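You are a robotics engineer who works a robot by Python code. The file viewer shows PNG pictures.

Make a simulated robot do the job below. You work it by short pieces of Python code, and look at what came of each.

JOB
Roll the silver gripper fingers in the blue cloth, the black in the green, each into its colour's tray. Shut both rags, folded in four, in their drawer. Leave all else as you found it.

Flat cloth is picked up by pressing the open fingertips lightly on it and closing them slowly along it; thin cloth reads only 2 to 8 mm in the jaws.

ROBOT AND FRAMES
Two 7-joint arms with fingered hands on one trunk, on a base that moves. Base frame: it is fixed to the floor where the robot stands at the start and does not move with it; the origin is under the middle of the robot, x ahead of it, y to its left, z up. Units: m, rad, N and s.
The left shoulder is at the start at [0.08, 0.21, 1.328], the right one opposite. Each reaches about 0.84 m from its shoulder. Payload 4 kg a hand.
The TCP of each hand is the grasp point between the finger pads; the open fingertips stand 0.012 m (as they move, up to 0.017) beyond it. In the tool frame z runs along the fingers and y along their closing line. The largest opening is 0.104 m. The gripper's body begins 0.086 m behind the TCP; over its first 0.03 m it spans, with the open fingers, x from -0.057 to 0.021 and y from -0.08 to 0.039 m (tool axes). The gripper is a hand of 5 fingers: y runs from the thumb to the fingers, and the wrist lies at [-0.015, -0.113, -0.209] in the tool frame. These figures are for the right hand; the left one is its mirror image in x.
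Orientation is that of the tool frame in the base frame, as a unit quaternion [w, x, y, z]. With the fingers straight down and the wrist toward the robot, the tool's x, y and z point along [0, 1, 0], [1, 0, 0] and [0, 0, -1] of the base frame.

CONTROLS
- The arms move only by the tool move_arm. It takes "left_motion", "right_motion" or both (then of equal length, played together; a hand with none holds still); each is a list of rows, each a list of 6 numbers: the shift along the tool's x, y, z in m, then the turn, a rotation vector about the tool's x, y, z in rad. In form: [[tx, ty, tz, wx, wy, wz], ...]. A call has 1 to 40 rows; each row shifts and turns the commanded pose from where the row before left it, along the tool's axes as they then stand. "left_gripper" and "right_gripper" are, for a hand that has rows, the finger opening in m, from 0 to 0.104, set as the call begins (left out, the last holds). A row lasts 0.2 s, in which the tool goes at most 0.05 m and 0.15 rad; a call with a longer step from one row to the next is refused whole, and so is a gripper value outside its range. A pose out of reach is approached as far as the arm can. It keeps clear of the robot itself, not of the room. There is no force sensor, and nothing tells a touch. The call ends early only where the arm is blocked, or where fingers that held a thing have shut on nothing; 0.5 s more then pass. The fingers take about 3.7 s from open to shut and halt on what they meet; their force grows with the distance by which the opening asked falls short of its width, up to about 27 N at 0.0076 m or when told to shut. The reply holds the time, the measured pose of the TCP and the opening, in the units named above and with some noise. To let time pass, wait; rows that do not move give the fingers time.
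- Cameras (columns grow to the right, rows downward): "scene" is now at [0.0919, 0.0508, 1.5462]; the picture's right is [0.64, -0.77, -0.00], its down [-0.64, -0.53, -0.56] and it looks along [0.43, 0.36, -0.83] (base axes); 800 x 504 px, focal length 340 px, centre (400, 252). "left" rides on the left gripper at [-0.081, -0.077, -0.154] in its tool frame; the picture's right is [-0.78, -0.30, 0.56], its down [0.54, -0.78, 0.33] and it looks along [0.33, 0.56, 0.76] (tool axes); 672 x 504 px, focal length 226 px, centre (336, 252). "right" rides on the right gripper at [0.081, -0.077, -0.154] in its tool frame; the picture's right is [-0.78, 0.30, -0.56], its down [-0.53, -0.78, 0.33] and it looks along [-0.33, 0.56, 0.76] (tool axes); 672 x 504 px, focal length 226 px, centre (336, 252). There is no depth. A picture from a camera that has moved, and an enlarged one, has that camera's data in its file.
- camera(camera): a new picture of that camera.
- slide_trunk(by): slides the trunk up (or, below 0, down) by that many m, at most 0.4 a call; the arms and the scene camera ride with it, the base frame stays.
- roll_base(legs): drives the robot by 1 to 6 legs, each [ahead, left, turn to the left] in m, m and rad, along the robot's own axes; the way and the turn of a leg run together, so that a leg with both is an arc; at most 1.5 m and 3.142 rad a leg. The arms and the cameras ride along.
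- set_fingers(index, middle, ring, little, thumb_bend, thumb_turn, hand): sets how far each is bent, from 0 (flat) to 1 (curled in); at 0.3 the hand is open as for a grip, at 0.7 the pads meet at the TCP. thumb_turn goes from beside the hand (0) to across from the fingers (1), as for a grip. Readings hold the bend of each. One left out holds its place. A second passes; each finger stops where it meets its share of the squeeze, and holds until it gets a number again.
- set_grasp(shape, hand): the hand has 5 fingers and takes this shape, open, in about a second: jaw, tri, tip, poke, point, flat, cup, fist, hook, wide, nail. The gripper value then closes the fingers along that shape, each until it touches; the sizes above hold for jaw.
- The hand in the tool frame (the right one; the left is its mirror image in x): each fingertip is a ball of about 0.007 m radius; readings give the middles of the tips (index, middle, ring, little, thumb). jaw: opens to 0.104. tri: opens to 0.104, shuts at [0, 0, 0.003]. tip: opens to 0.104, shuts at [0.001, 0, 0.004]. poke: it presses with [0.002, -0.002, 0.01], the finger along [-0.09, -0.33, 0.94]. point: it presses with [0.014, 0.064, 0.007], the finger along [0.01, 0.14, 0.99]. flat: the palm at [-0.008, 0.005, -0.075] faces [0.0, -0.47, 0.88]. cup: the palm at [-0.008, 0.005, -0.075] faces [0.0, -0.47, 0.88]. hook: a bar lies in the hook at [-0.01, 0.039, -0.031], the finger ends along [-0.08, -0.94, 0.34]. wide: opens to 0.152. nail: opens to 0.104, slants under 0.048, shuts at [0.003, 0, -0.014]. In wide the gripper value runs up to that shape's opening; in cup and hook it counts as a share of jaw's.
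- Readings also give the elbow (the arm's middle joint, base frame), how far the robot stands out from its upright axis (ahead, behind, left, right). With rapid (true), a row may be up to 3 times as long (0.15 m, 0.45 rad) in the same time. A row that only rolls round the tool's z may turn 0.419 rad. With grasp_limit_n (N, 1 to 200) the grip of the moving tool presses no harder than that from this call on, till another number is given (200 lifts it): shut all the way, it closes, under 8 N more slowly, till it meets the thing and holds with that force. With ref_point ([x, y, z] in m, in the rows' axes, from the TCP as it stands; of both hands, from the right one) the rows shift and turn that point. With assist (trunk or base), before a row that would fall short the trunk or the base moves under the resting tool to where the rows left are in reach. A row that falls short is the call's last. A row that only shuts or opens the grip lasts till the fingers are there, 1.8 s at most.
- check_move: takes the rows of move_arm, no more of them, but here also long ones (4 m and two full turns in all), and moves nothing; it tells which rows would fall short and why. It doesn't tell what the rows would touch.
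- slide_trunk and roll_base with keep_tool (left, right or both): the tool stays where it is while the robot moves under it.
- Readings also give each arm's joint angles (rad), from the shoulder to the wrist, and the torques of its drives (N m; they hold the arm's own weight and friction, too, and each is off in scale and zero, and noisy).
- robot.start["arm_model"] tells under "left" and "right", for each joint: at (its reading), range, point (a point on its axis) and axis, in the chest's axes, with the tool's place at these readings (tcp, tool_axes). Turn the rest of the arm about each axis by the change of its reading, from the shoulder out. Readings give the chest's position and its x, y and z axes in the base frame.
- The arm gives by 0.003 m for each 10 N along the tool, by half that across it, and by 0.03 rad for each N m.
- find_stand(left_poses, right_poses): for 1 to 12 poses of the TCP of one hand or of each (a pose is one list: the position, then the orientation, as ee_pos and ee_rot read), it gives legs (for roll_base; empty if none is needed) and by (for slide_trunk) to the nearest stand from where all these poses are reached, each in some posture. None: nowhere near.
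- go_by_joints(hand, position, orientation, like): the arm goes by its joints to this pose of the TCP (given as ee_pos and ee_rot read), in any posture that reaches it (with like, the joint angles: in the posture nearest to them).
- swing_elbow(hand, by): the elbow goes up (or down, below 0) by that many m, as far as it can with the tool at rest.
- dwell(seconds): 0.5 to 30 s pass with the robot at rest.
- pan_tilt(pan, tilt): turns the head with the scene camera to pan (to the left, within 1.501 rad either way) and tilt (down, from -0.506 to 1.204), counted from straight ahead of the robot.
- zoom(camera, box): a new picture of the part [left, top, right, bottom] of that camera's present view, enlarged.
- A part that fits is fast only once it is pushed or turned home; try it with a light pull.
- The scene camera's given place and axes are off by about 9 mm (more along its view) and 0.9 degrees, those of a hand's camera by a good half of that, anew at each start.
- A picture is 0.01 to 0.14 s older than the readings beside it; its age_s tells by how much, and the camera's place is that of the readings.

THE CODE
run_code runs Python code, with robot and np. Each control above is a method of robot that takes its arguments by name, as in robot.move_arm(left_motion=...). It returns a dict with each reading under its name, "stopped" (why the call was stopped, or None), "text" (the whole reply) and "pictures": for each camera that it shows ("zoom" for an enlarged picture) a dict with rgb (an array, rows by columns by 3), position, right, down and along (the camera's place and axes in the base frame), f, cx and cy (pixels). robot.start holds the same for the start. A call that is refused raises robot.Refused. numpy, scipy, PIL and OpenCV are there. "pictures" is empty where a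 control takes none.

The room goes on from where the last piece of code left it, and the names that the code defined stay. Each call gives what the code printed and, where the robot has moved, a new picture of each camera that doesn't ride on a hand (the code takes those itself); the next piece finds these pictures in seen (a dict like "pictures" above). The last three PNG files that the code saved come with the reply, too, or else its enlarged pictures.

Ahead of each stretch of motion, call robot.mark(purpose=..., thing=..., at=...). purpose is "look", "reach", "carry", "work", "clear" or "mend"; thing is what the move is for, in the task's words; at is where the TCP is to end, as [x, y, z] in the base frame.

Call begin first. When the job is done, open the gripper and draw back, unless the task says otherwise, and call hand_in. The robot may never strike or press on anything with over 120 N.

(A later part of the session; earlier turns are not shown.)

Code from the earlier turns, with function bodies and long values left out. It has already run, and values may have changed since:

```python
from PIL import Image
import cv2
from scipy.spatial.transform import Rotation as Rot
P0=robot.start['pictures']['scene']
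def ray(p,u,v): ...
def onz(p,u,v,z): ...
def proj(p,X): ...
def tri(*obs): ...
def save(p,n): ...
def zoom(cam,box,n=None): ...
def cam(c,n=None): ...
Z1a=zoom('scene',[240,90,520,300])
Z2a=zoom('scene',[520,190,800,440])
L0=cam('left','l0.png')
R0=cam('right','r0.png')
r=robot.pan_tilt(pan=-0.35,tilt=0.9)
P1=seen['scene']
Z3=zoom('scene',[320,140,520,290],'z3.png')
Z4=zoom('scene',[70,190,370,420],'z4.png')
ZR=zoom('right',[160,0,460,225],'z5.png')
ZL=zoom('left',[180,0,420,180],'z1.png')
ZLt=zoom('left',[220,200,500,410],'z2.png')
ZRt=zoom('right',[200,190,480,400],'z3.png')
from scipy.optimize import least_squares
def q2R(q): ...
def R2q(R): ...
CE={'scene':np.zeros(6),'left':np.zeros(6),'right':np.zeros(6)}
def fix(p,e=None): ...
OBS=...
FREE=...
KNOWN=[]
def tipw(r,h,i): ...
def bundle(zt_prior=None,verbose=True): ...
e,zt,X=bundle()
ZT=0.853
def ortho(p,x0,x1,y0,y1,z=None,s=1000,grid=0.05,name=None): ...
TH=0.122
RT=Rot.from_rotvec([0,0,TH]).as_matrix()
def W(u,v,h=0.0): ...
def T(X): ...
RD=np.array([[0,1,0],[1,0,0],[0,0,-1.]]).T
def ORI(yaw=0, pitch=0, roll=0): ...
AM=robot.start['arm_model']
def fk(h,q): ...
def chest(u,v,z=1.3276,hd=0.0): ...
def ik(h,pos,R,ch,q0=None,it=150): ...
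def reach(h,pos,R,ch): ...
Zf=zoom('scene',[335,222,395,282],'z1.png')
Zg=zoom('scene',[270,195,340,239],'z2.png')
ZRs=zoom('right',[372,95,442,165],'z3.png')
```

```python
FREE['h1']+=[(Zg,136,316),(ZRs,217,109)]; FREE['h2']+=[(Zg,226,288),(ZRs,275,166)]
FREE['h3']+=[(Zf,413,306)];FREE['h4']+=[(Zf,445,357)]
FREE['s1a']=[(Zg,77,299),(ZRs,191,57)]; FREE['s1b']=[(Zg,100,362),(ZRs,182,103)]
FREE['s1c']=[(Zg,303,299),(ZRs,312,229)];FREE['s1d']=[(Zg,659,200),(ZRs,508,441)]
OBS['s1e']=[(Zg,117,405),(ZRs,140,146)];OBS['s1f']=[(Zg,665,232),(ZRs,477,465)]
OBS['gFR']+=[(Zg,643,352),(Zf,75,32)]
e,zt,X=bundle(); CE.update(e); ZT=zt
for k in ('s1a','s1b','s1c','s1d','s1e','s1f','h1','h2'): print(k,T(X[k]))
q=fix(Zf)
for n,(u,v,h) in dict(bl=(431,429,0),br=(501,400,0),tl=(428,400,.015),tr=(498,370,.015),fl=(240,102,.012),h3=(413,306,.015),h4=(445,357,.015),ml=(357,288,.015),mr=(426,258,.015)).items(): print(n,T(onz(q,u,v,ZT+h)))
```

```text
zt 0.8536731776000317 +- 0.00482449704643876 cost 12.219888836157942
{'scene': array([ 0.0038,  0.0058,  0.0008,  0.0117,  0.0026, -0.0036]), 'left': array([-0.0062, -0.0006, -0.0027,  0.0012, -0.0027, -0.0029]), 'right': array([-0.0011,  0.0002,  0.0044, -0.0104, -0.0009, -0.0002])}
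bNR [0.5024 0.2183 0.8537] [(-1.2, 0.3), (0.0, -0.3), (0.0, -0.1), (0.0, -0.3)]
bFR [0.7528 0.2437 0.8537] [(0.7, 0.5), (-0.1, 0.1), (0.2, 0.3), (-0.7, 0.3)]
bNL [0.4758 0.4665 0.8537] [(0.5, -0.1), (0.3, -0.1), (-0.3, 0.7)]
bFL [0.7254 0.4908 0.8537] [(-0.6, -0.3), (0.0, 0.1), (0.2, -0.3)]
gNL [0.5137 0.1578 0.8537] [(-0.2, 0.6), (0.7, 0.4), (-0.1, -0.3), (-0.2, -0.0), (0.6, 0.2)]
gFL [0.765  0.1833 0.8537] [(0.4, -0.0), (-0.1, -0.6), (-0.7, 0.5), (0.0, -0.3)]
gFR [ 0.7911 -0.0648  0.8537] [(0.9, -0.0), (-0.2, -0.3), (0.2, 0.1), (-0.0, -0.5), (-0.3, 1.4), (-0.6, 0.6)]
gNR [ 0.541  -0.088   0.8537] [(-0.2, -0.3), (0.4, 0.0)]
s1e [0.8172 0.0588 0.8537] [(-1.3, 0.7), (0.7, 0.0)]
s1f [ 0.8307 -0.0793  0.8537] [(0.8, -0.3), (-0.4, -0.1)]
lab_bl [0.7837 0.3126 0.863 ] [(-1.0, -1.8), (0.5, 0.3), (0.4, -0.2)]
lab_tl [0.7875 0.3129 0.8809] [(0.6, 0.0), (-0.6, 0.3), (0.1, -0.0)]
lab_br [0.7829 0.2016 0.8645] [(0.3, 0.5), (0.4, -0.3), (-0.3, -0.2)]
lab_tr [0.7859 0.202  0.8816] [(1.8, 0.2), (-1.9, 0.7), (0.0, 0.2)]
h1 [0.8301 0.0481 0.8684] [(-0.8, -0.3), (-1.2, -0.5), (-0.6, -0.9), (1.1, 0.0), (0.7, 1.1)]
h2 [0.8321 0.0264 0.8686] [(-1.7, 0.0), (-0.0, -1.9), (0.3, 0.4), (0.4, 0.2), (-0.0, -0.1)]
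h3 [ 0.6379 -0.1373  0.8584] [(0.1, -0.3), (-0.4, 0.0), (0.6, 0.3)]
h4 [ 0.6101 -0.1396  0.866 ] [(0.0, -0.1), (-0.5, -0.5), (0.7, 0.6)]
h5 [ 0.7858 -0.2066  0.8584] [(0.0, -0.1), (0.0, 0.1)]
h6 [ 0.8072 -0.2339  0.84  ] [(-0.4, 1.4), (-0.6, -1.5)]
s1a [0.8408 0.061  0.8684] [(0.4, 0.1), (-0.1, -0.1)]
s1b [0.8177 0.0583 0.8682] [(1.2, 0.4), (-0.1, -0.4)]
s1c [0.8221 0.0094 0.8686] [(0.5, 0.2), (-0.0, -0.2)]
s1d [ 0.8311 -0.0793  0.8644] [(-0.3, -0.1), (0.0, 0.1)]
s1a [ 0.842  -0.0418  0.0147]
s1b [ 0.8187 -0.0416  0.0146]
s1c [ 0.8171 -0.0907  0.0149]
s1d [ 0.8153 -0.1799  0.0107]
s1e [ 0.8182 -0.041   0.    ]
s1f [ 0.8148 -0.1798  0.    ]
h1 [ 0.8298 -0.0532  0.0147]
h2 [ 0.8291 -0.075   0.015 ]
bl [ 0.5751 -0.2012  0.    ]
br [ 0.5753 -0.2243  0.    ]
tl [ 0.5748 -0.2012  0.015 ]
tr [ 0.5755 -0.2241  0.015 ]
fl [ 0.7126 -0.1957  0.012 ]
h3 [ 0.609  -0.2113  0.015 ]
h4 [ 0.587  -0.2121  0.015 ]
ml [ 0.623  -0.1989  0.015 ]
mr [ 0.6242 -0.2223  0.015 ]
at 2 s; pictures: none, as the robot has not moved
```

```python
from scipy.spatial.transform import Slerp
LAST=r; CMD={}; TIPS=[]
def pose(h,r=None):
    r=r or LAST; return np.array(r[h+'_ee_pos']),q2R(r[h+'_ee_rot'])
def sync(*hs):
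    for h in hs or ('left','right'): CMD[h]=pose(h)
sync()
def ypr(R):
    e=Rot.from_matrix(RT.T@R@RD.T).as_euler('ZXY',degrees=True); return np.round([e[0],-e[2],e[1]],1)
def show(r,hs=('left','right')):
    global LAST; LAST=r
    if r['stopped']: print('STOPPED',r['stopped'])
    for h in hs:
        p,R=pose(h,r); c,Rc=CMD[h]
        print('t%.1f'%r['t'],h,T(p),ypr(R),'err mm',np.round(1000*(RT.T@(p-c)),1),'deg %.1f'%np.degrees(Rot.from_matrix(R@Rc.T).magnitude()),'gap',r[h+'_finger_gap'],'tq',r[h+'_joint torques'])
        TIPS.append((h,r[h+'_shape'],r[h+'_finger_gap'],np.array(r[h+'_fingertips']),r[h+'_bend']))
    return r
def dense(start,wps,blend):
    # polyline in pose space, corners rounded; returns samples and their cumulative weighted length
    P=[start[0]]+[np.array(w[0],float) for w in wps]; Rs=[start[1]]+[w[1] for w in wps]
    L=[max(np.linalg.norm(P[i+1]-P[i]),Rot.from_matrix(Rs[i+1]@Rs[i].T).magnitude()/3,1e-6) for i in range(len(P)-1)]
    S=np.concatenate([[0],np.cumsum(L)]); s=np.linspace(0,S[-1],600)
    Q=Rot.from_matrix(Rs).as_quat()
    for i in range(1,len(Q)):
        if Q[i]@Q[i-1]<0: Q[i]*=-1
    V=np.hstack([P,Q]); f=lambda t:np.stack([np.interp(t,S,V[:,k]) for k in range(7)],-1)
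    out=f(s)
    for i in range(1,len(P)-1):
        b=min(blend,0.5*L[i-1],0.5*L[i]); m=(s>S[i]-b)&(s<S[i]+b)
        if m.any():
            t=((s[m]-S[i]+b)/(2*b))[:,None]; out[m]=(1-t)**2*f(S[i]-b)+2*t*(1-t)*V[i]+t**2*f(S[i]+b)
    RR=Rot.from_quat(out[:,3:]); d=np.maximum(np.linalg.norm(np.diff(out[:,:3],axis=0),axis=1),(RR[1:]*RR[:-1].inv()).magnitude()/3)+1e-9
    return out,np.concatenate([[0],np.cumsum(d)])
def ease(n):
    w=np.ones(n)
    if n>=5: w[0]=0.5; w[-1]=0.35; w[-2]=0.7
    elif n>=3: w[0]=0.7; w[-1]=0.55
    return np.cumsum(w)/w.sum()
def to_rows(start,poses):
    p,R=start; rows=[]
    for p2,R2 in poses:
        rows.append([float(x) for x in list(R.T@(p2-p))+list(Rot.from_matrix(R.T@R2).as_rotvec())]); p,R=p2,R2
    return rows
def plan(wp,step=0.04,blend=0.04,nmin=1):
    D={h:dense(CMD[h],w,blend) for h,w in wp.items()}
    Lm=max(d[1][-1] for d in D.values()); n=nmin
    while np.diff(np.concatenate([[0],ease(n)])).max()*Lm>step: n+=1
    out={}
    for h,(o,c) in D.items():
        s=ease(n)*c[-1]; V=np.stack([np.interp(s,c,o[:,k]) for k in range(7)],-1)
        out[h]=[(v[:3],Rot.from_quat(v[3:]).as_matrix()) for v in V]
    return out
def run(PL,gl=None,gr=None,hold=0,check=True,**kw):
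    a={h+'_motion':to_rows(CMD[h],PL[h])+[[0.]*6]*hold for h in PL}
    if check:
        c=robot.check_move(**a)
        if 'short' in c['text'] and 'no row' not in c['text'].lower() and 'none' not in c['text'].lower():
            print('CHECK:',c['text'][:700]); raise RuntimeError('rows fall short')
    if gl is not None: a['left_gripper']=gl
    if gr is not None: a['right_gripper']=gr
    r=robot.move_arm(**a,**kw)
    for h in PL: CMD[h]=PL[h][-1]
    return show(r,tuple(PL))
def go(left=None,right=None,gl=None,gr=None,step=0.04,blend=0.04,nmin=1,hold=0,check=True,**kw):
    wp={h:w for h,w in (('left',left),('right',right)) if w}
    return run(plan(wp,step,blend,nmin),gl,gr,hold,check,**kw)
def PO(u,v,h,yaw=0,pitch=0,roll=0): return (W(u,v,h),ORI(yaw,pitch,roll))
def basepose(r=None):
    r=r or LAST; x,y,hd=r['robot x, y, heading']; t=T([x,y,0]); return t[0],t[1],hd-TH
def drive(u,v,hd=0.0,**kw):
    x,y,h0=LAST['robot x, y, heading']; d=W(u,v)[:2]-[x,y]; th=TH+hd-h0
    d=np.array([[np.cos(h0),np.sin(h0)],[-np.sin(h0),np.cos(h0)]])@d
    if abs(th)>1e-3:
        V=np.array([[np.sin(th),-(1-np.cos(th))],[1-np.cos(th),np.sin(th)]])/th; d=np.linalg.solve(V,d)
    r=robot.roll_base(legs=[[float(d[0]),float(d[1]),float(th)]],**kw)
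    global_set(r); sync(); show(r); print('base',np.round(basepose(),4),'chest',T(r['chest position']))
    return r
def global_set(r):
    global LAST; LAST=r
def mark(purpose,thing,at): robot.mark(purpose=purpose,thing=thing,at=[float(x) for x in at])
print(LAST['left_ee_rot'],LAST['left_ee_pos'])
# robot-relative goals (the robot stands at the origin, heading 0)
def REL(x,y,h,yaw=0,pitch=0): return (np.array([x,y,ZT+h]),RT.T@ORI(yaw,pitch))
PL=plan({'left':[REL(0.27,0.335,0.10,-10),REL(0.31,0.30,0.13,-25)],'right':[REL(0.45,0.02,0.12),REL(0.58,-0.30,0.15)]})
c=robot.check_move(**{h+'_motion':to_rows(CMD[h],PL[h]) for h in PL}); print(c.keys(),c['text'])
```

```text
[-0.001, 0.707, 0.707, -0.001] [0.2649, 0.3359, 0.8254]
dict_keys(['stopped', 'text', 'every row is in reach', 'left fingertips at the last pose, as now bent (base frame)', 'right fingertips at the last pose, as now bent (base frame)', 'pictures']) every row is in reach
left fingertips at the last pose, as now bent (base frame): [[0.359, 0.27, 0.981], [0.367, 0.284, 0.98], [0.375, 0.299, 0.984], [0.379, 0.314, 1.003], [0.255, 0.324, 0.982]]
right fingertips at the last pose, as now bent (base frame): [[0.636, -0.294, 1.001], [0.637, -0.311, 1.0], [0.637, -0.328, 1.004], [0.635, -0.343, 1.023], [0.519, -0.3, 1.002]]
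at 2 s; pictures: scene
```

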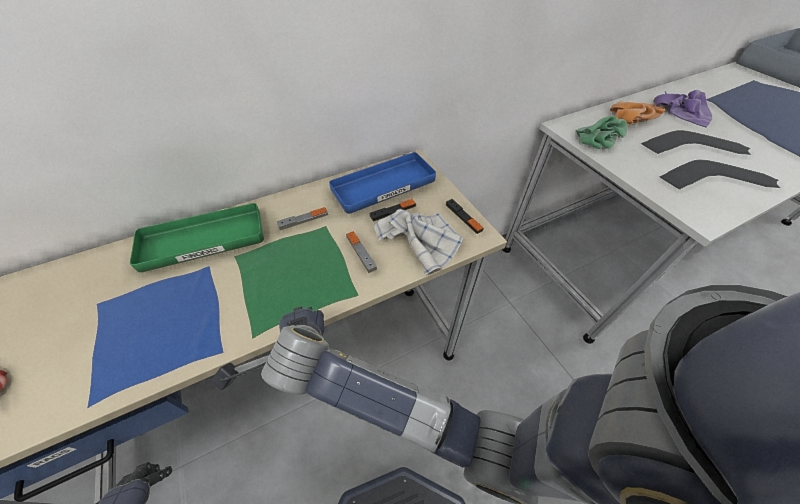

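```python
def run(PL,gl=None,gr=None,hold=0,check=True,**kw):
    a={h+'_motion':to_rows(CMD[h],PL[h])+[[0.]*6]*hold for h in PL}
    if check:
        c=robot.check_move(**a)
        if 'every row is in reach' not in c['text']:
            print('CHECK:',c['text'][:900]); raise RuntimeError('rows fall short')
    if gl is not None: a['left_gripper']=gl
    if gr is not None: a['right_gripper']=gr
    r=robot.move_arm(**a,**kw)
    for h in PL: CMD[h]=PL[h][-1]
    return show(r,tuple(PL))
def zoom(c,box,n=None):
    p=robot.zoom(camera=c,box=[int(b) for b in box])['pictures']['zoom']; p['cam']=c
    if n: save(p,n)
    return p
def cam(c,n=None):
    p=robot.camera(camera=c)['pictures'][c]; p['cam']=c
    if n: save(p,n)
    return p
mark('reach','silver gripper finger',W(0.76,-0.10,0.15))
r=run(PL,gl=0.03,gr=0.045)
print(r['text']); print(r['pictures'].keys())
R1=cam('right','r1.png'); L1=cam('left','l1.png')
```

```text
t5.1 left [0.3432 0.26   0.1298] [-31.6  -0.1   0.1] err mm [-1.  -0.1 -0.2] deg 0.4 gap 0.0297 tq [0.08, 2.09, 0.25, 4.5, 0.75, 0.42, 0.0]
t5.1 right [ 0.5377 -0.3682  0.1504] [-7.  -0.1  0.1] err mm [-1.5  0.2  0.4] deg 0.1 gap 0.0437 tq [-0.64, 11.25, -0.46, 5.88, 0.23, 0.76, -0.04]
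t: 5.1
left_ee_pos: [0.309, 0.2998, 0.9835]
left_ee_rot: [-0.001, 0.842, 0.54, 0.0]
left_finger_gap: 0.0297
left_shape: jaw
left_bend: [0.59, 0.58, 0.58, 0.58, 0.59, 1.0]
left_fingertips: [[-0.0061, 0.0223, 0.004], [0.0114, 0.0221, 0.0037], [0.0274, 0.0235, -0.0001], [0.0425, 0.0252, -0.0125], [0.0001, -0.0215, 0.0031]]
left_joint angles: [0.333, -0.133, 0.487, 2.187, 0.682, -1.766, -0.998]
left_joint torques: [0.08, 2.09, 0.25, 4.5, 0.75, 0.42, 0.0]
left_elbow: [0.029, 0.182, 1.033]
right_ee_pos: [0.5785, -0.3, 1.0041]
right_ee_rot: [-0.001, 0.707, 0.707, 0.0]
right_finger_gap: 0.0437
right_shape: jaw
right_bend: [0.52, 0.53, 0.52, 0.52, 0.54, 1.0]
right_fingertips: [[0.0058, 0.0301, 0.0033], [-0.0113, 0.0291, 0.0036], [-0.0277, 0.0307, 0.0], [-0.0429, 0.0326, -0.0113], [0.0, -0.0297, 0.0026]]
right_joint angles: [0.164, 0.552, 0.147, 1.494, 0.112, -1.422, -0.295]
right_joint torques: [-0.64, 11.25, -0.46, 5.88, 0.23, 0.76, -0.04]
right_elbow: [0.219, -0.23, 1.062]
left joints allow a turn about the tool's z of: [0.175, -1.92]
right joints allow a turn about the tool's z of: [2.618, -1.92]
trunk travel left (down, up): [-0.703, 0.137]
robot x, y, heading: [0.0014, -0.0037, -0.001]
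stands out: [0.64, 0.27, 0.42, 0.36]
chest position: [0.0025, -0.0001, 1.3276]
chest axes: [[1.0, 0.0, -0.0019], [0.0, 1.0, 0.0001], [0.0019, -0.0001, 1.0]]
head pan, tilt: [-0.353, 0.901]
dict_keys([])
at 5 s; pictures: scene, r1.png, l1.png
```

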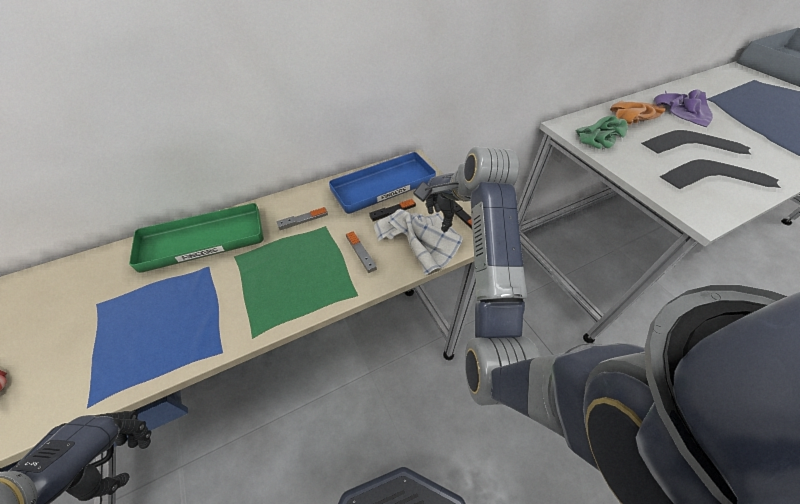

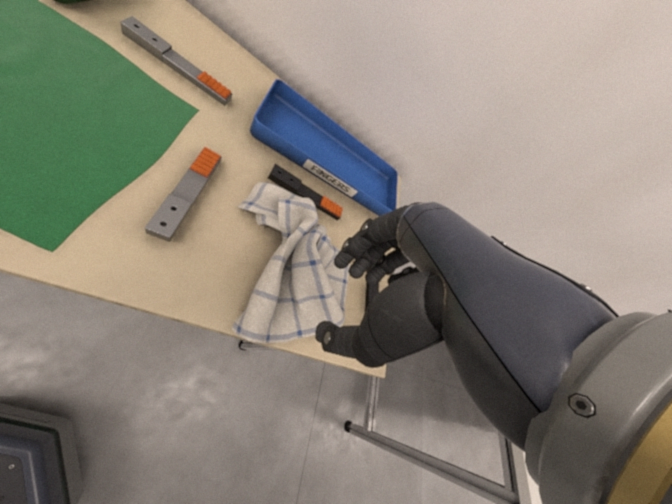

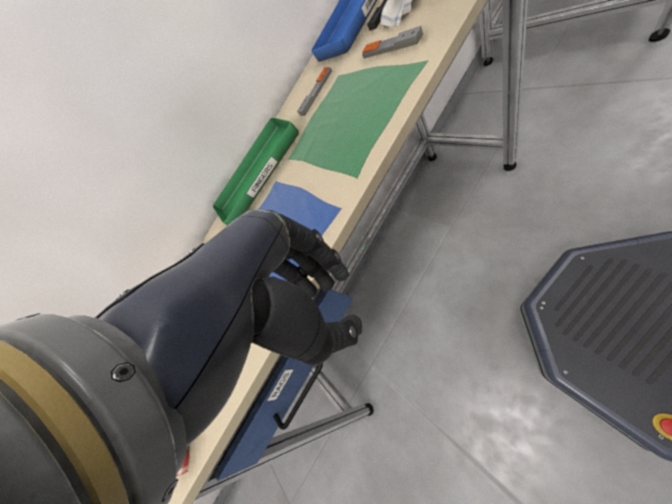

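```python
ZR1=zoom('right',[20,0,356,252],'z1.png'); ZL1=zoom('left',[230,20,510,230],'z2.png'); ZR2=zoom('right',[210,150,490,360],'z3.png')
def pred(p,keys=None):
    q=fix(p); H,Wd=p['rgb'].shape[:2]
    for k,x in X.items():
        uv=proj(q,x)
        if 0<uv[0]<Wd and 0<uv[1]<H: print(k,np.round(uv,1),end='; ')
    print()
pred(ZR1);pred(ZL1);pred(ZR2)
```

```text
gFR [361.2 220.6]; gNR [ 69.5 499.1]; s1e [207.7  69. ]; s1f [409.8 212.3]; h1 [236.8  54.6]; h2 [272.2  80.6]; h3 [320.9 415.6]; h4 [291.9 445.2]; h5 [524.2 345.3]; h6 [552.5 362.9]; s1a [228.8  34.6]; s1b [205.5  46. ]; s1c [287.1 105.1]; s1d [412.6 201. ]; 
bNR [270.1 449.4]; bFR [111.2 384.4]; gNL [307.9 378.1]; gFL [138.5 333.6]; gFR [260.8 130.9]; gNR [476.8  96.7]; s1e [181.2 228.6]; s1f [247.  120.3]; lab_bl [ 56.9 424.3]; lab_tl [ 41.4 414.7]; lab_br [113.9 337.9]; lab_tr [100.1 327.1]; h1 [172.  208.5]; h2 [182.3 191.2]; h3 [414.1  48.2]; h4 [439.3  31.8]; h5 [342.3   6.3]; h6 [351.2   6.1]; s1a [160.7 217.7]; s1b [172.3 217.5]; s1c [196.  178.3]; s1d [241.2 111. ]; 
h5 [173.   54.4]; h6 [207.   75.5];
at 5 s; pictures: z1.png, z2.png, z3.png
```

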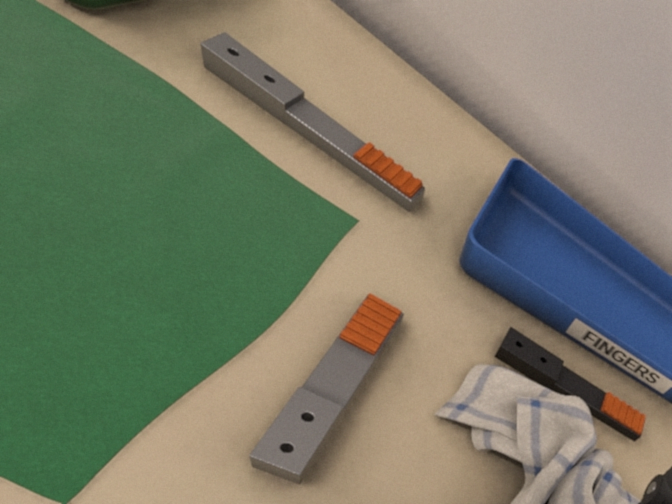

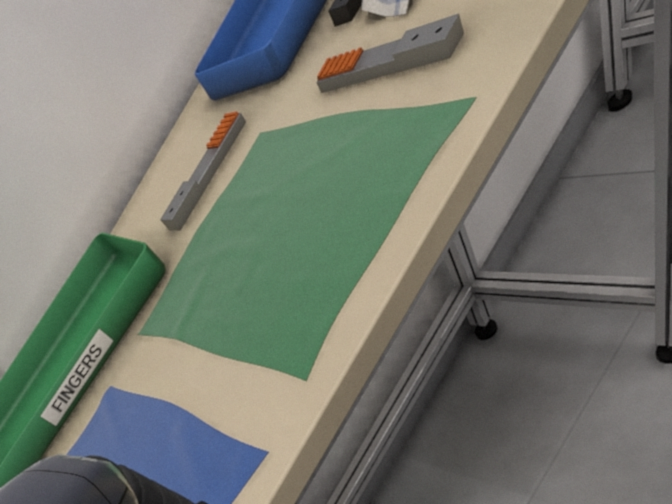

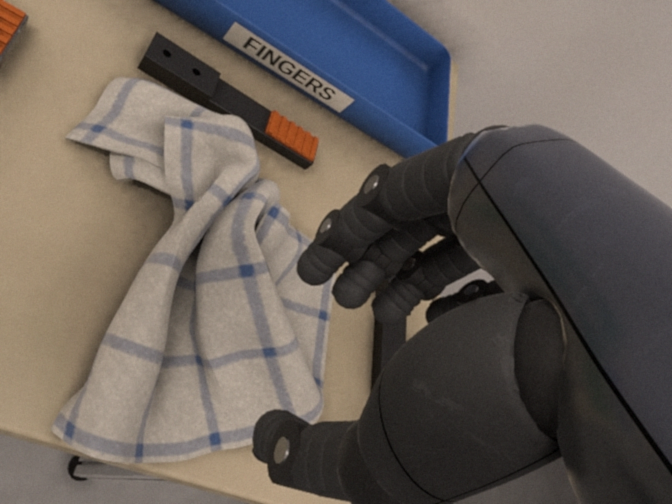

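```python
OBS['gFR']+=[(ZR1,359,221),(ZL1,259,133)]; OBS['gNR']+=[(ZR1,66,502),(ZL1,476,97)]
OBS['gNL']+=[(ZL1,308,380)];OBS['gFL']+=[(ZL1,138,335)];OBS['bNR']+=[(ZL1,269,452)];OBS['bFR']+=[(ZL1,109,386)]
OBS['s1e']+=[(ZR1,204,66)];OBS['s1f']+=[(ZR1,410,211)]
FREE['h1']+=[(ZR1,233,52),(ZL1,171,209)];FREE['h2']+=[(ZR1,269,78),(ZL1,181,193)]
FREE['h3']+=[(ZR1,307,417),(ZL1,414,38)];FREE['h4']+=[(ZR1,286,448),(ZL1,439,30)]
FREE['h5']+=[(ZR1,519,344),(ZR2,166,53)];FREE['h6']+=[(ZR1,544,360),(ZR2,197,72)]
FREE['lab_bl']+=[(ZL1,56,426)];FREE['lab_tl']+=[(ZL1,40,416)];FREE['lab_br']+=[(ZL1,113,340)];FREE['lab_tr']+=[(ZL1,99,329)]
e,zt,X=bundle(); CE.update(e); ZT=zt
for k in X: print(k,T(X[k]))
print([proj(fix(ZR2),tipw(LAST,'right',i)) for i in range(5)])
```

```text
zt 0.8538649727558492 +- 0.0034858553983136806 cost 18.380901943248144
{'scene': array([ 0.0024,  0.0064,  0.0011,  0.0119,  0.0059, -0.0013]), 'left': array([-0.0067, -0.0018, -0.0009,  0.0053,  0.0004,  0.0003]), 'right': array([-0.0015, -0.0008,  0.0051, -0.0147,  0.004 ,  0.0006])}
bNR [0.5028 0.2169 0.8539] [(-1.1, -0.0), (0.0, -0.3), (-0.3, -0.2), (-0.1, -0.3), (0.5, -1.1)]
bFR [0.7525 0.241  0.8539] [(0.7, 0.8), (0.1, 0.3), (0.5, -0.4), (-1.1, 0.7), (1.5, -0.4)]
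bNL [0.4769 0.4644 0.8539] [(0.9, -0.1), (0.5, -0.0), (-0.8, 1.1)]
bFL [0.7261 0.4873 0.8539] [(-0.1, 0.1), (0.6, 0.0), (-0.8, -0.1)]
gNL [0.5139 0.1566 0.8539] [(-0.3, 0.3), (0.7, 0.5), (-0.2, 0.1), (-0.1, 0.1), (0.6, -0.0), (-0.7, -0.4)]
gFL [0.7646 0.1808 0.8539] [(0.2, 0.3), (0.0, -0.4), (-0.4, 0.2), (-0.1, -0.1), (-0.2, -0.1)]
gFR [ 0.7903 -0.0668  0.8539] [(0.4, -0.1), (-0.3, -0.4), (-0.2, 0.5), (-0.1, -0.5), (-0.5, 1.4), (-0.8, 0.5), (0.3, -0.6), (0.8, -0.6)]
gNR [ 0.5406 -0.0896  0.8539] [(0.1, -0.6), (0.9, -0.3), (0.0, 0.2), (0.1, 0.7)]
s1e [0.8167 0.0567 0.8539] [(-2.0, 0.6), (0.5, -0.3), (-0.0, 0.7)]
s1f [ 0.8309 -0.0818  0.8539] [(0.9, -3.6), (-0.9, -0.2), (-0.5, 0.8)]
lab_bl [0.7837 0.3095 0.8631] [(-0.9, -1.4), (0.8, 0.4), (-0.1, 0.1), (0.1, -0.5)]
lab_tl [0.788  0.3099 0.8809] [(0.9, 0.2), (-0.3, 0.2), (-0.5, 0.2), (0.5, -0.2)]
lab_br [0.7842 0.1995 0.8634] [(0.2, 0.5), (0.5, -0.4), (-0.5, -0.2), (0.0, -0.2)]
lab_tr [0.7871 0.1999 0.8807] [(1.7, 0.2), (-1.8, 0.5), (-0.0, 0.1), (0.2, -0.0)]
h1 [0.8292 0.0459 0.8689] [(-1.1, -0.3), (-1.2, -0.5), (-0.4, -1.0), (0.7, 0.2), (1.3, 1.1), (0.0, 0.1), (-0.0, 0.7)]
h2 [0.8313 0.0243 0.869 ] [(-2.2, -0.0), (-0.2, -1.9), (0.3, 0.4), (-0.5, 0.1), (-0.0, -0.3), (-0.0, 0.4), (0.2, -0.4)]
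h3 [ 0.6293 -0.137   0.8685] [(0.7, -0.3), (-0.5, 0.1), (0.3, 0.6), (0.0, -0.5), (1.0, 0.2)]
h4 [ 0.6072 -0.1406  0.8688] [(0.0, -0.2), (-0.3, -0.3), (1.4, 0.9), (-0.0, -0.4), (0.2, 0.1)]
h5 [ 0.773  -0.2052  0.8697] [(0.1, 0.3), (-0.2, 0.7), (-0.3, -0.0), (0.5, -0.2)]
h6 [ 0.7824 -0.228   0.8629] [(0.0, 2.0), (-1.6, -0.3), (0.2, -0.1), (0.0, -0.1)]
s1a [0.8404 0.0586 0.8685] [(0.2, 0.0), (-0.0, -0.1)]
s1b [0.8172 0.0561 0.8684] [(0.9, 0.3), (-0.1, -0.3)]
s1c [0.8213 0.0073 0.8689] [(-0.1, -0.1), (0.0, 0.0)]
s1d [ 0.8298 -0.0813  0.8652] [(-1.2, -0.7), (0.1, 0.5)]
bNR [0.5255 0.1541 0.    ]
bFR [0.7763 0.1476 0.    ]
bNL [0.5299 0.4029 0.    ]
bFL [0.78   0.3954 0.    ]
gNL [0.5291 0.0929 0.    ]
gFL [0.7809 0.0864 0.    ]
gFR [ 0.7763 -0.1624  0.    ]
gNR [ 0.5256 -0.1548  0.    ]
s1e [ 0.8175 -0.0431  0.    ]
s1f [ 0.8147 -0.1823  0.    ]
lab_bl [0.8156 0.2118 0.0093]
lab_tl [0.8198 0.2117 0.0271]
lab_br [0.8027 0.1026 0.0096]
lab_tr [0.8056 0.1026 0.0268]
h1 [ 0.8286 -0.0554  0.015 ]
h2 [ 0.8281 -0.077   0.0151]
h3 [ 0.608  -0.2126  0.0146]
h4 [ 0.5855 -0.2135  0.015 ]
h5 [ 0.7423 -0.2977  0.0158]
h6 [ 0.7488 -0.3215  0.009 ]
s1a [ 0.8413 -0.0441  0.0146]
s1b [ 0.818  -0.0438  0.0145]
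s1c [ 0.8161 -0.0927  0.0151]
s1d [ 0.8137 -0.1817  0.0113]
[array([312.2888, 264.1458]), array([345.7204, 289.8585]), array([384.2672, 305.3315]), array([434.0546, 313.7398]), array([273.2287, 427.3747])]
at 5 s; pictures: none, as the robot has not moved
```

```python
mark('reach','silver gripper finger',W(0.76,-0.10,0.15))
r=drive(0.18,0.20)
r=robot.pan_tilt(pan=-0.1,tilt=1.0); show(r)
R2=cam('right','r1.png'); L2=cam('left'); P2=cam('scene')
```

```text
t7.6 left [0.4869 0.5048 0.1295] [-24.6  -0.1   0.1] err mm [0. 0. 0.] deg 0.0 gap 0.0297 tq [0.18, 1.98, 0.35, 5.01, 0.8, 0.39, 0.0]
t7.6 right [ 0.7571 -0.0943  0.1503] [ 0.1 -0.2  0. ] err mm [0. 0. 0.] deg 0.0 gap 0.0437 tq [-0.2, 11.35, -0.25, 5.89, 0.25, 0.73, -0.07]
base [0.18   0.2058 0.003 ] chest [0.1808 0.2046 0.4737]
t8.8 left [0.4866 0.5045 0.1296] [-24.6  -0.1   0.1] err mm [-0.2 -0.3  0.1] deg 0.1 gap 0.0297 tq [-0.24, 2.5, 0.11, 4.73, 0.72, 0.43, 0.01]
t8.8 right [ 0.7569 -0.0948  0.1501] [ 0.1 -0.2  0.1] err mm [-0.3 -0.5 -0.2] deg 0.1 gap 0.0437 tq [-0.43, 11.72, -0.36, 5.74, 0.23, 0.8, -0.06]
at 9 s; pictures: scene, r1.png
```

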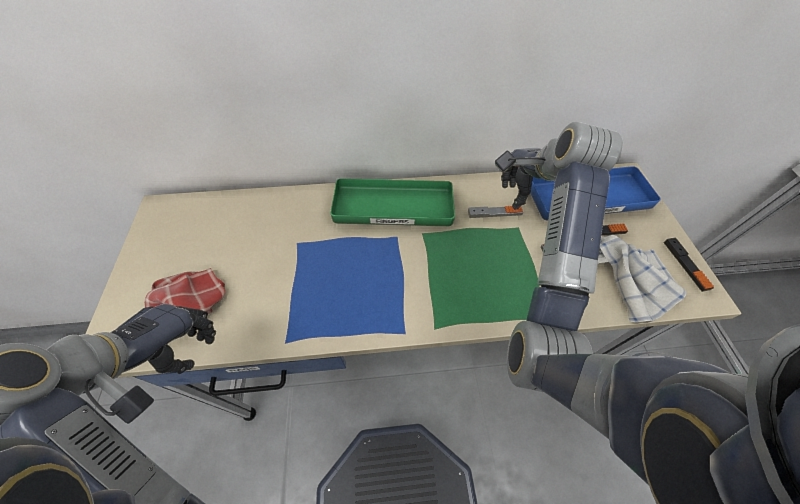

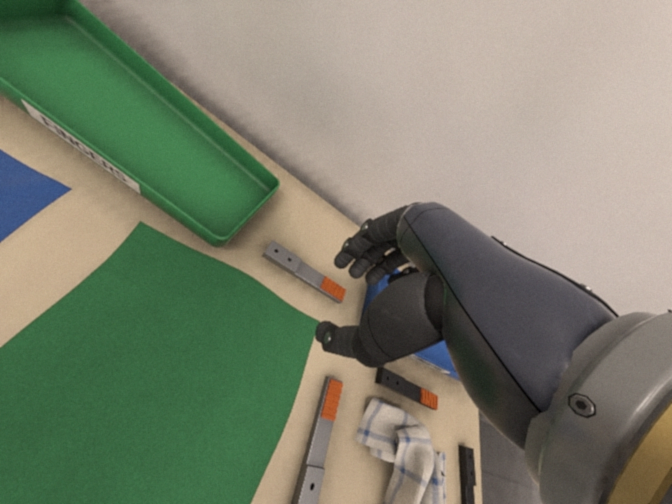

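```python
ZR3=zoom('right',[50,150,370,390],'z1.png'); ZS2=zoom('scene',[270,170,560,353],'z2.png'); save(L2,'z3.png')
pred(ZR3);pred(ZS2);pred(L2)
```

```text
bFR [44. 82.]; gFL [189.4 149.4]; gFR [565.8 359.8]; s1e [442.2 223.4]; s1f [603.8 322.7]; lab_br [186.3  94.2]; lab_tr [187.   72.7]; h1 [473.8 212.8]; h2 [501.4 230.5]; s1a [467.2 189.1]; s1b [450.3 216.4]; s1c [513.8 257. ]; s1d [611.4 321.3]; 
bNR [375.2 452.1]; bFR [352.2 184.1]; bNL [ 42.2 477.8]; bFL [ 74.9 202.2]; gNL [454.5 440.1]; gFL [418.6 174.8]; gFR [686.3 158.2]; gNR [770.3 414.6]; s1e [550.  133.1]; s1f [694.9 124.5]; lab_bl [278.2 148.9]; lab_tl [276.8 133. ]; lab_br [398.5 150.9]; lab_tr [398.9 136.5]; h1 [563.2 112.7]; h2 [586.1 111.4]; s1a [548.4 103.6]; s1b [553.3 122.8]; s1c [605.6 120.1]; s1d [698.3 117.7]; 
bNR [540.1  77.2]; bFR [393.5  76.7]; bNL [418.1 235.7]; bFL [320.4 180.3]; gNL [568.1  35.2]; gFL [410.3  50. ]; lab_bl [359.1  99.7]; lab_tl [353.6  92.1]; lab_br [395.2  53.3]; lab_tr [391.   44.6];
at 9 s; pictures: z1.png, z2.png, z3.png
```

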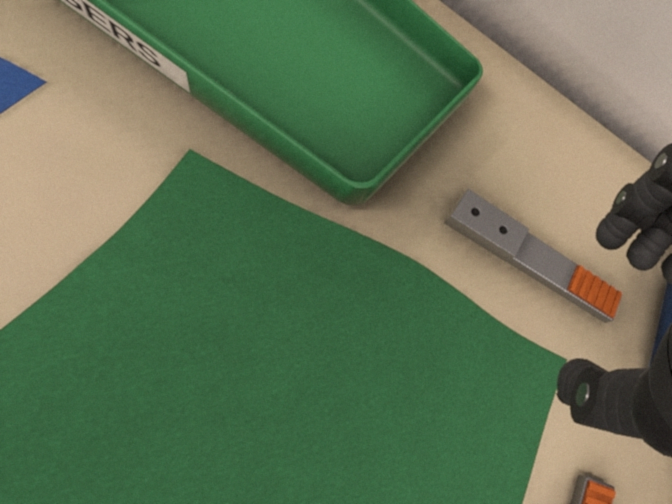

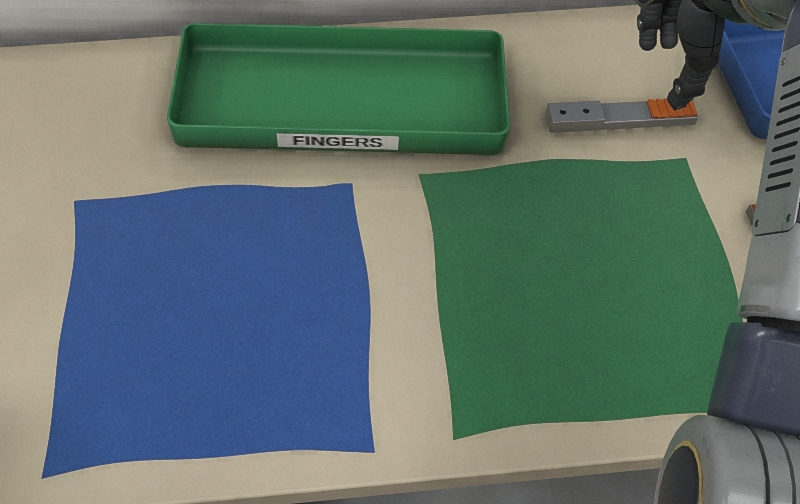

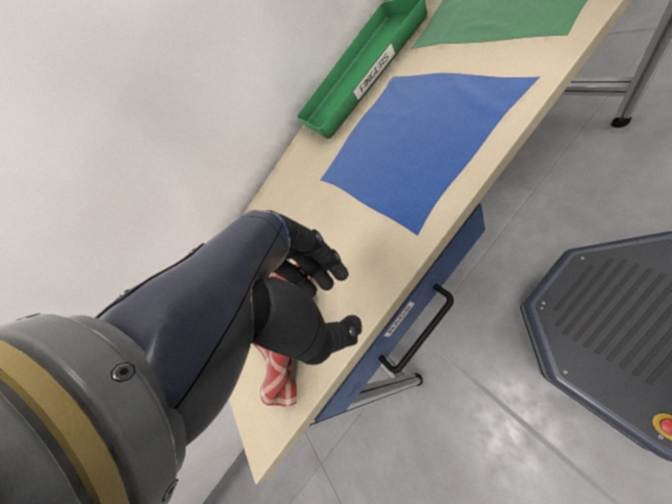

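```python
OBS['bFR']+=[(ZR3,46,82),(ZS2,352,183),(L2,393,77)];OBS['gFL']+=[(ZR3,190,150),(ZS2,419,174)]
OBS['bNR']+=[(ZS2,375,452),(L2,540,77)];OBS['bNL']+=[(ZS2,42,478),(L2,418,235)];OBS['bFL']+=[(ZS2,75,201),(L2,321,179)]
OBS['gNL']+=[(ZS2,454,440),(L2,568,35)];OBS['gFR']+=[(ZS2,686,158)]
FREE['h1']+=[(ZR3,475,212),(ZS2,562,112)];FREE['h2']+=[(ZR3,503,230),(ZS2,586,111)]
FREE['lab_bl']+=[(ZS2,278,148)];FREE['lab_tl']+=[(ZS2,277,133)];FREE['lab_br']+=[(ZS2,398,150),(ZR3,189,93)];FREE['lab_tr']+=[(ZS2,399,136),(ZR3,187,72)]
e,zt,X=bundle(verbose=False); CE.update(e); ZT=zt; print(zt,CE)
for k in ('h1','h2','s1a','s1b','s1d','h3','h4','bNR','bNL','bFR','bFL'): print(k,T(X[k]))
mark('reach','silver gripper finger',W(0.828,-0.106,0.012))
r=go(right=[PO(0.828,-0.106,0.07,-1.4),PO(0.828,-0.106,0.018,-1.4)],step=0.03)
ZR4=zoom('right',[230,190,430,340],'z1.png')
```

```text
0.85392216639562 {'scene': array([ 0.0025,  0.0068,  0.0009,  0.0126,  0.0062, -0.0007]), 'left': array([-0.0067, -0.0016, -0.0009,  0.0061,  0.0001,  0.0008]), 'right': array([-0.0019, -0.0006,  0.0053, -0.0143,  0.0053,  0.0016])}
h1 [ 0.8293 -0.0559  0.015 ]
h2 [ 0.8286 -0.0776  0.0152]
s1a [ 0.8416 -0.0446  0.0147]
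s1b [ 0.8183 -0.0443  0.0145]
s1d [ 0.8138 -0.1822  0.0115]
h3 [ 0.608  -0.2129  0.0148]
h4 [ 0.5855 -0.2138  0.0151]
bNR [0.5255 0.1539 0.    ]
bNL [0.5302 0.4027 0.    ]
bFR [0.7771 0.1471 0.    ]
bFL [0.7808 0.3949 0.    ]
t10.7 right [ 0.8282 -0.1061  0.0182] [-1.2  0.   0.2] err mm [ 0.2 -0.1  0.2] deg 0.3 gap 0.0437 tq [-0.25, 13.22, -0.28, 6.22, 0.28, 0.87, -0.12]
at 11 s; pictures: scene, z1.png
```

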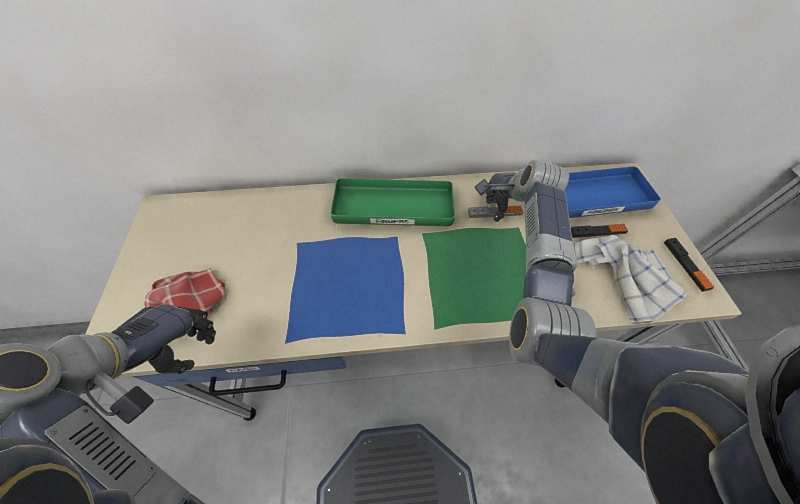

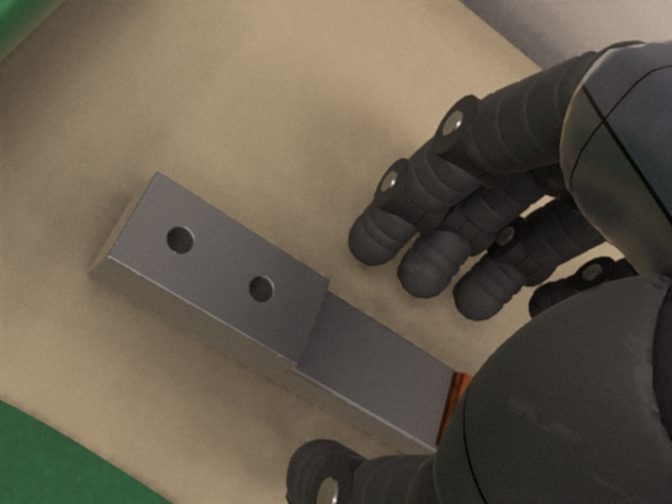

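```python
pred(ZR4)
FREE['h1']+=[(ZR4,180,240)];FREE['h2']+=[(ZR4,261,288)];FREE['s1a']+=[(ZR4,157,172)];FREE['s1b']+=[(ZR4,107,256)];FREE['s1c']+=[(ZR4,296,361)];OBS['s1e']+=[(ZR4,88,272)]
print([proj(fix(ZR4),tipw(LAST,'right',i)) for i in range(5)])
e,zt,X=bundle(verbose=False); CE.update(e); ZT0=ZT; print(zt,CE)
for k in ('h1','h2','s1a','s1b','s1d','s1e'): print(k,T(X[k]))
pred(ZR4)
print([proj(fix(ZR4),tipw(LAST,'right',i)) for i in range(5)])
```

```text
s1e [ 84.8 275.6]; h1 [178.4 241.4]; h2 [259.  290.4]; s1a [156.6 172.3]; s1b [108.4 257.4]; s1c [296.9 368. ]; 
[array([370.8897, 235.5752]), array([417.7895, 271.4909]), array([471.8238, 293.0228]), array([541.6172, 304.5857]), array([317.0999, 464.5559])]
0.8543755298512303 {'scene': array([ 0.0023,  0.0069,  0.0003,  0.0132,  0.006 , -0.0011]), 'left': array([-0.0071, -0.0014, -0.0012,  0.0062, -0.0002,  0.0005]), 'right': array([-0.0023, -0.0005,  0.0052, -0.0127,  0.0057,  0.0023])}
h1 [ 0.8295 -0.0555  0.0156]
h2 [ 0.829  -0.0772  0.0157]
s1a [ 0.8413 -0.0441  0.0155]
s1b [ 0.8182 -0.0435  0.0153]
s1d [ 0.8142 -0.1818  0.0119]
s1e [ 0.8187 -0.0433  0.0005]
s1e [ 87.3 272.2]; h1 [179.7 240. ]; h2 [260.6 288.3]; s1a [156.9 171.8]; s1b [107.4 256.3]; s1c [297.  361.6]; 
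[array([371.8789, 236.4639]), array([418.7561, 272.3459]), array([472.7697, 293.8412]), array([542.5624, 305.3477]), array([318.4851, 465.4525])]
at 11 s; pictures: none, as the robot has not moved
```

```python
ZT=0.8544
r=go(right=[PO(0.828,-0.106,0.0113,-1.4)],step=0.005)
r=go(right=[CMD['right']],gr=0.0,grasp_limit_n=14)
print(r['right_fingertips'],r['right_bend'])
ZR5=zoom('right',[230,190,430,340],'z1.png')
```

```text
t11.6 right [ 0.8277 -0.1062  0.0108] [-1.2  0.   0.2] err mm [-0.3 -0.2 -0.5] deg 0.3 gap 0.0437 tq [-0.25, 14.33, -0.3, 6.27, 0.27, 0.89, -0.1]
t13.3 right [ 0.8279 -0.1061  0.0111] [-1.2  0.   0.2] err mm [-0.1 -0.1 -0.2] deg 0.3 gap 0.0189 tq [-0.24, 13.67, -0.26, 6.38, 0.23, 0.77, -0.07]
[[0.0049, 0.0158, 0.0039], [-0.0108, 0.017, 0.0037], [-0.0278, 0.0145, 0.0005], [-0.0429, 0.0127, -0.0114], [0.0014, -0.0177, 0.0023]] [0.63, 0.63, 0.64, 0.67, 0.62, 1.0]
at 13 s; pictures: scene, z1.png
```

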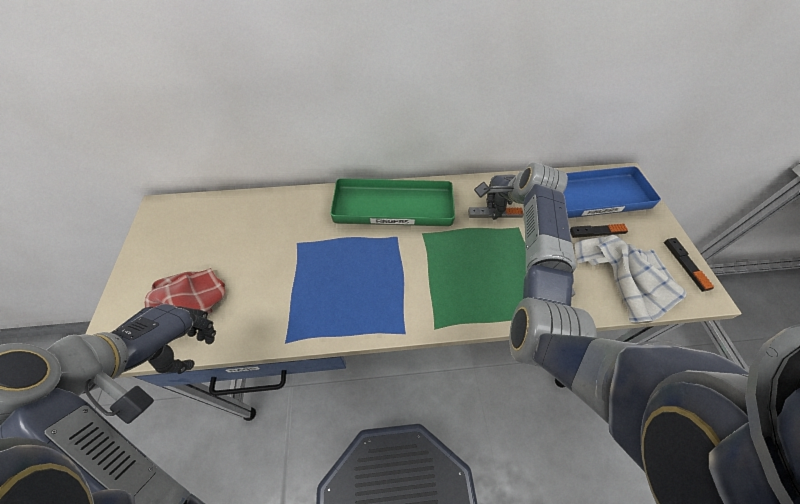

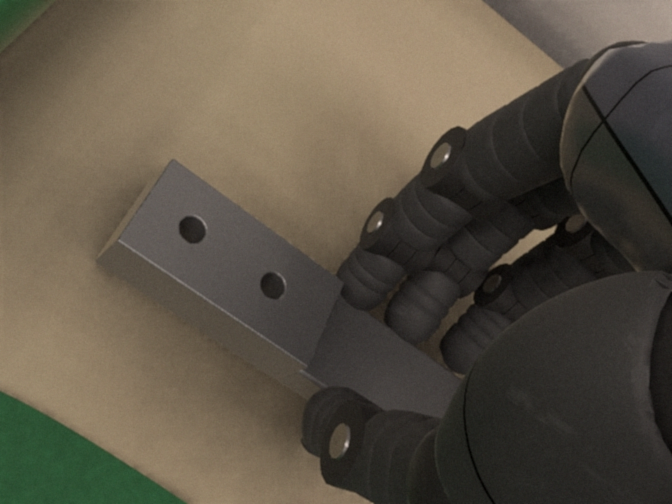

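```python
def TP(p,u,v,h=0.0): return T(onz(fix(p),u,v,ZT+h))
def objpose(p,h1,h2,h=0.015):
    a=TP(p,*h1,h);b=TP(p,*h2,h); d=(a-b)[:2]; d/=np.linalg.norm(d)
    return a,b,np.degrees(np.arctan2(-d[0],d[1]))
print(objpose(ZR5,(193,229),(273,285)), TP(ZR5,172,159,.015),TP(ZR5,118,240,.015),TP(ZR5,305,371,.015))
ch=chest(0.18,0.205)
print(reach('right',*PO(0.646,0.284,0.017,0,-20),ch))
print(reach('right',*PO(0.62,0.284,0.017,0,0),ch))
print(reach('right',*PO(0.639,-0.211,0.012,-87.8,0),ch));print(reach('right',*PO(0.639,-0.211,0.012,92.2,0),ch))
```

```text
(array([ 0.8299, -0.0556,  0.015 ]), array([ 0.828 , -0.0773,  0.015 ]), np.float64(-5.159949477982048)) [ 0.8421 -0.0447  0.015 ] [ 0.8193 -0.0428  0.015 ] [ 0.8137 -0.0917  0.015 ]
right err 0.000 q [-0.56  0.59 -0.18  1.05 -0.1  -1.41  0.73] elbow [0.39 0.07 0.21]
right err 0.000 q [-0.62  0.32 -0.29  1.34 -0.43 -1.26  0.97] elbow [0.32 0.03 0.18]
right err 0.000 q [ 0.04  0.33  0.29  1.32 -0.7  -1.41  1.24] elbow [ 0.34 -0.    0.18]
right err 0.000 q [ 0.61  0.86  0.21  0.52  0.31 -1.82 -2.32] elbow [ 0.44 -0.13  0.26]
at 13 s; pictures: none, as the robot has not moved
```

```python
mark('carry','silver gripper finger',W(0.624,0.284,0.013))
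r=go(right=[PO(0.826,-0.106,0.055,-1.4),PO(0.70,0.05,0.08,1),PO(0.624,0.284,0.06,2.8),PO(0.624,0.284,0.022,2.8)],step=0.04,blend=0.06)
ZR6=zoom('right',[230,190,430,340],'z1.png'); R3=cam('right','z2.png'); L3=zoom('left',[300,30,560,225],'z3.png')
```

```text
t17.4 right [0.6238 0.2836 0.022 ] [2.8 0.1 0.2] err mm [-0.2 -0.4 -0. ] deg 0.3 gap 0.0182 tq [-0.12, 9.67, 0.31, 6.73, -0.75, 0.68, -0.09]
at 17 s; pictures: scene, z1.png, z2.png, z3.png
```

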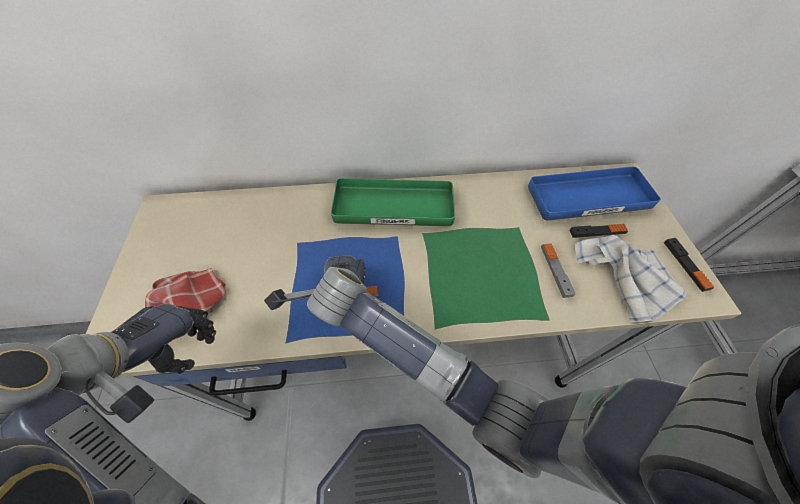

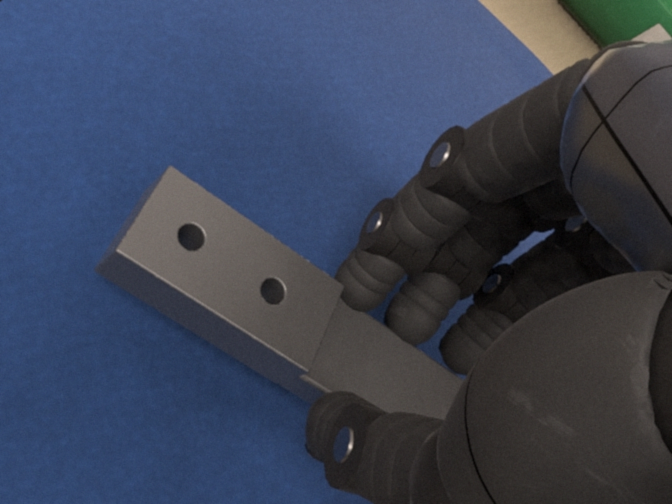

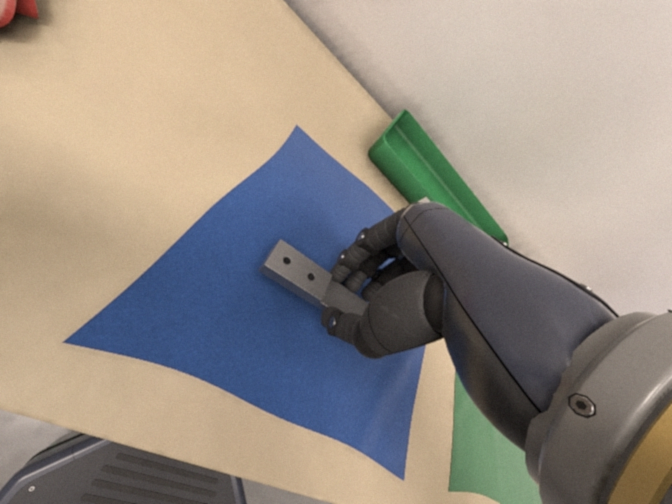

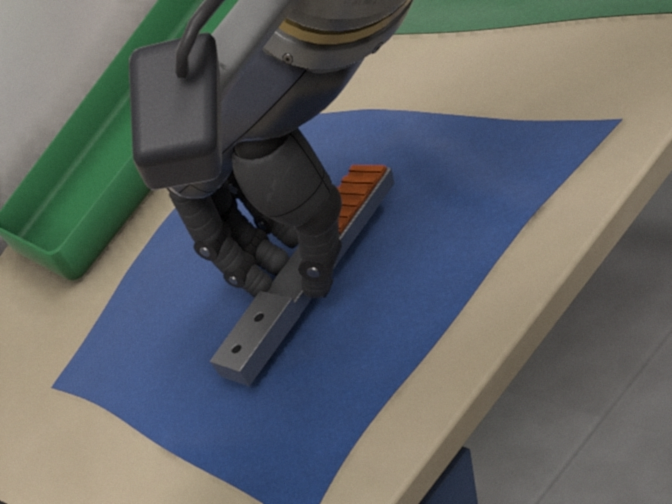

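```python
r=go(right=[PO(0.624,0.284,0.0135,2.8)],step=0.005)
mark('clear','silver gripper finger',W(0.624,0.284,0.06))
r=go(right=[CMD['right']],gr=0.042)
mark('reach','second silver gripper finger',W(0.639,-0.2117,0.011))
r=go(right=[PO(0.624,0.284,0.06,0),PO(0.635,0.0,0.09,-50),PO(0.639,-0.2117,0.07,-87.8),PO(0.639,-0.2117,0.025,-87.8)],step=0.045,blend=0.06)
ZR7=zoom('right',[230,190,430,340],'z1.png'); ZS3=zoom('scene',[280,230,420,350],'z2.png')
```

```text
t18.3 right [0.6241 0.2838 0.0136] [2.8 0.1 0.2] err mm [ 0.1 -0.2  0.1] deg 0.3 gap 0.0182 tq [0.02, 9.53, 0.26, 6.73, -0.73, 0.5, -0.11]
t19.7 right [0.6241 0.2836 0.0142] [2.8 0.1 0.2] err mm [ 0.1 -0.4  0.7] deg 0.3 gap 0.0409 tq [-0.33, 9.38, 0.18, 6.19, -0.67, 0.52, -0.06]
t23.6 right [ 0.639  -0.2122  0.0254] [-87.9   0.2  -0.1] err mm [ 0.  -0.5  0.4] deg 0.3 gap 0.0409 tq [-0.56, 9.58, -0.85, 5.6, -0.91, 0.21, -0.03]
at 24 s; pictures: scene, z1.png, z2.png
```

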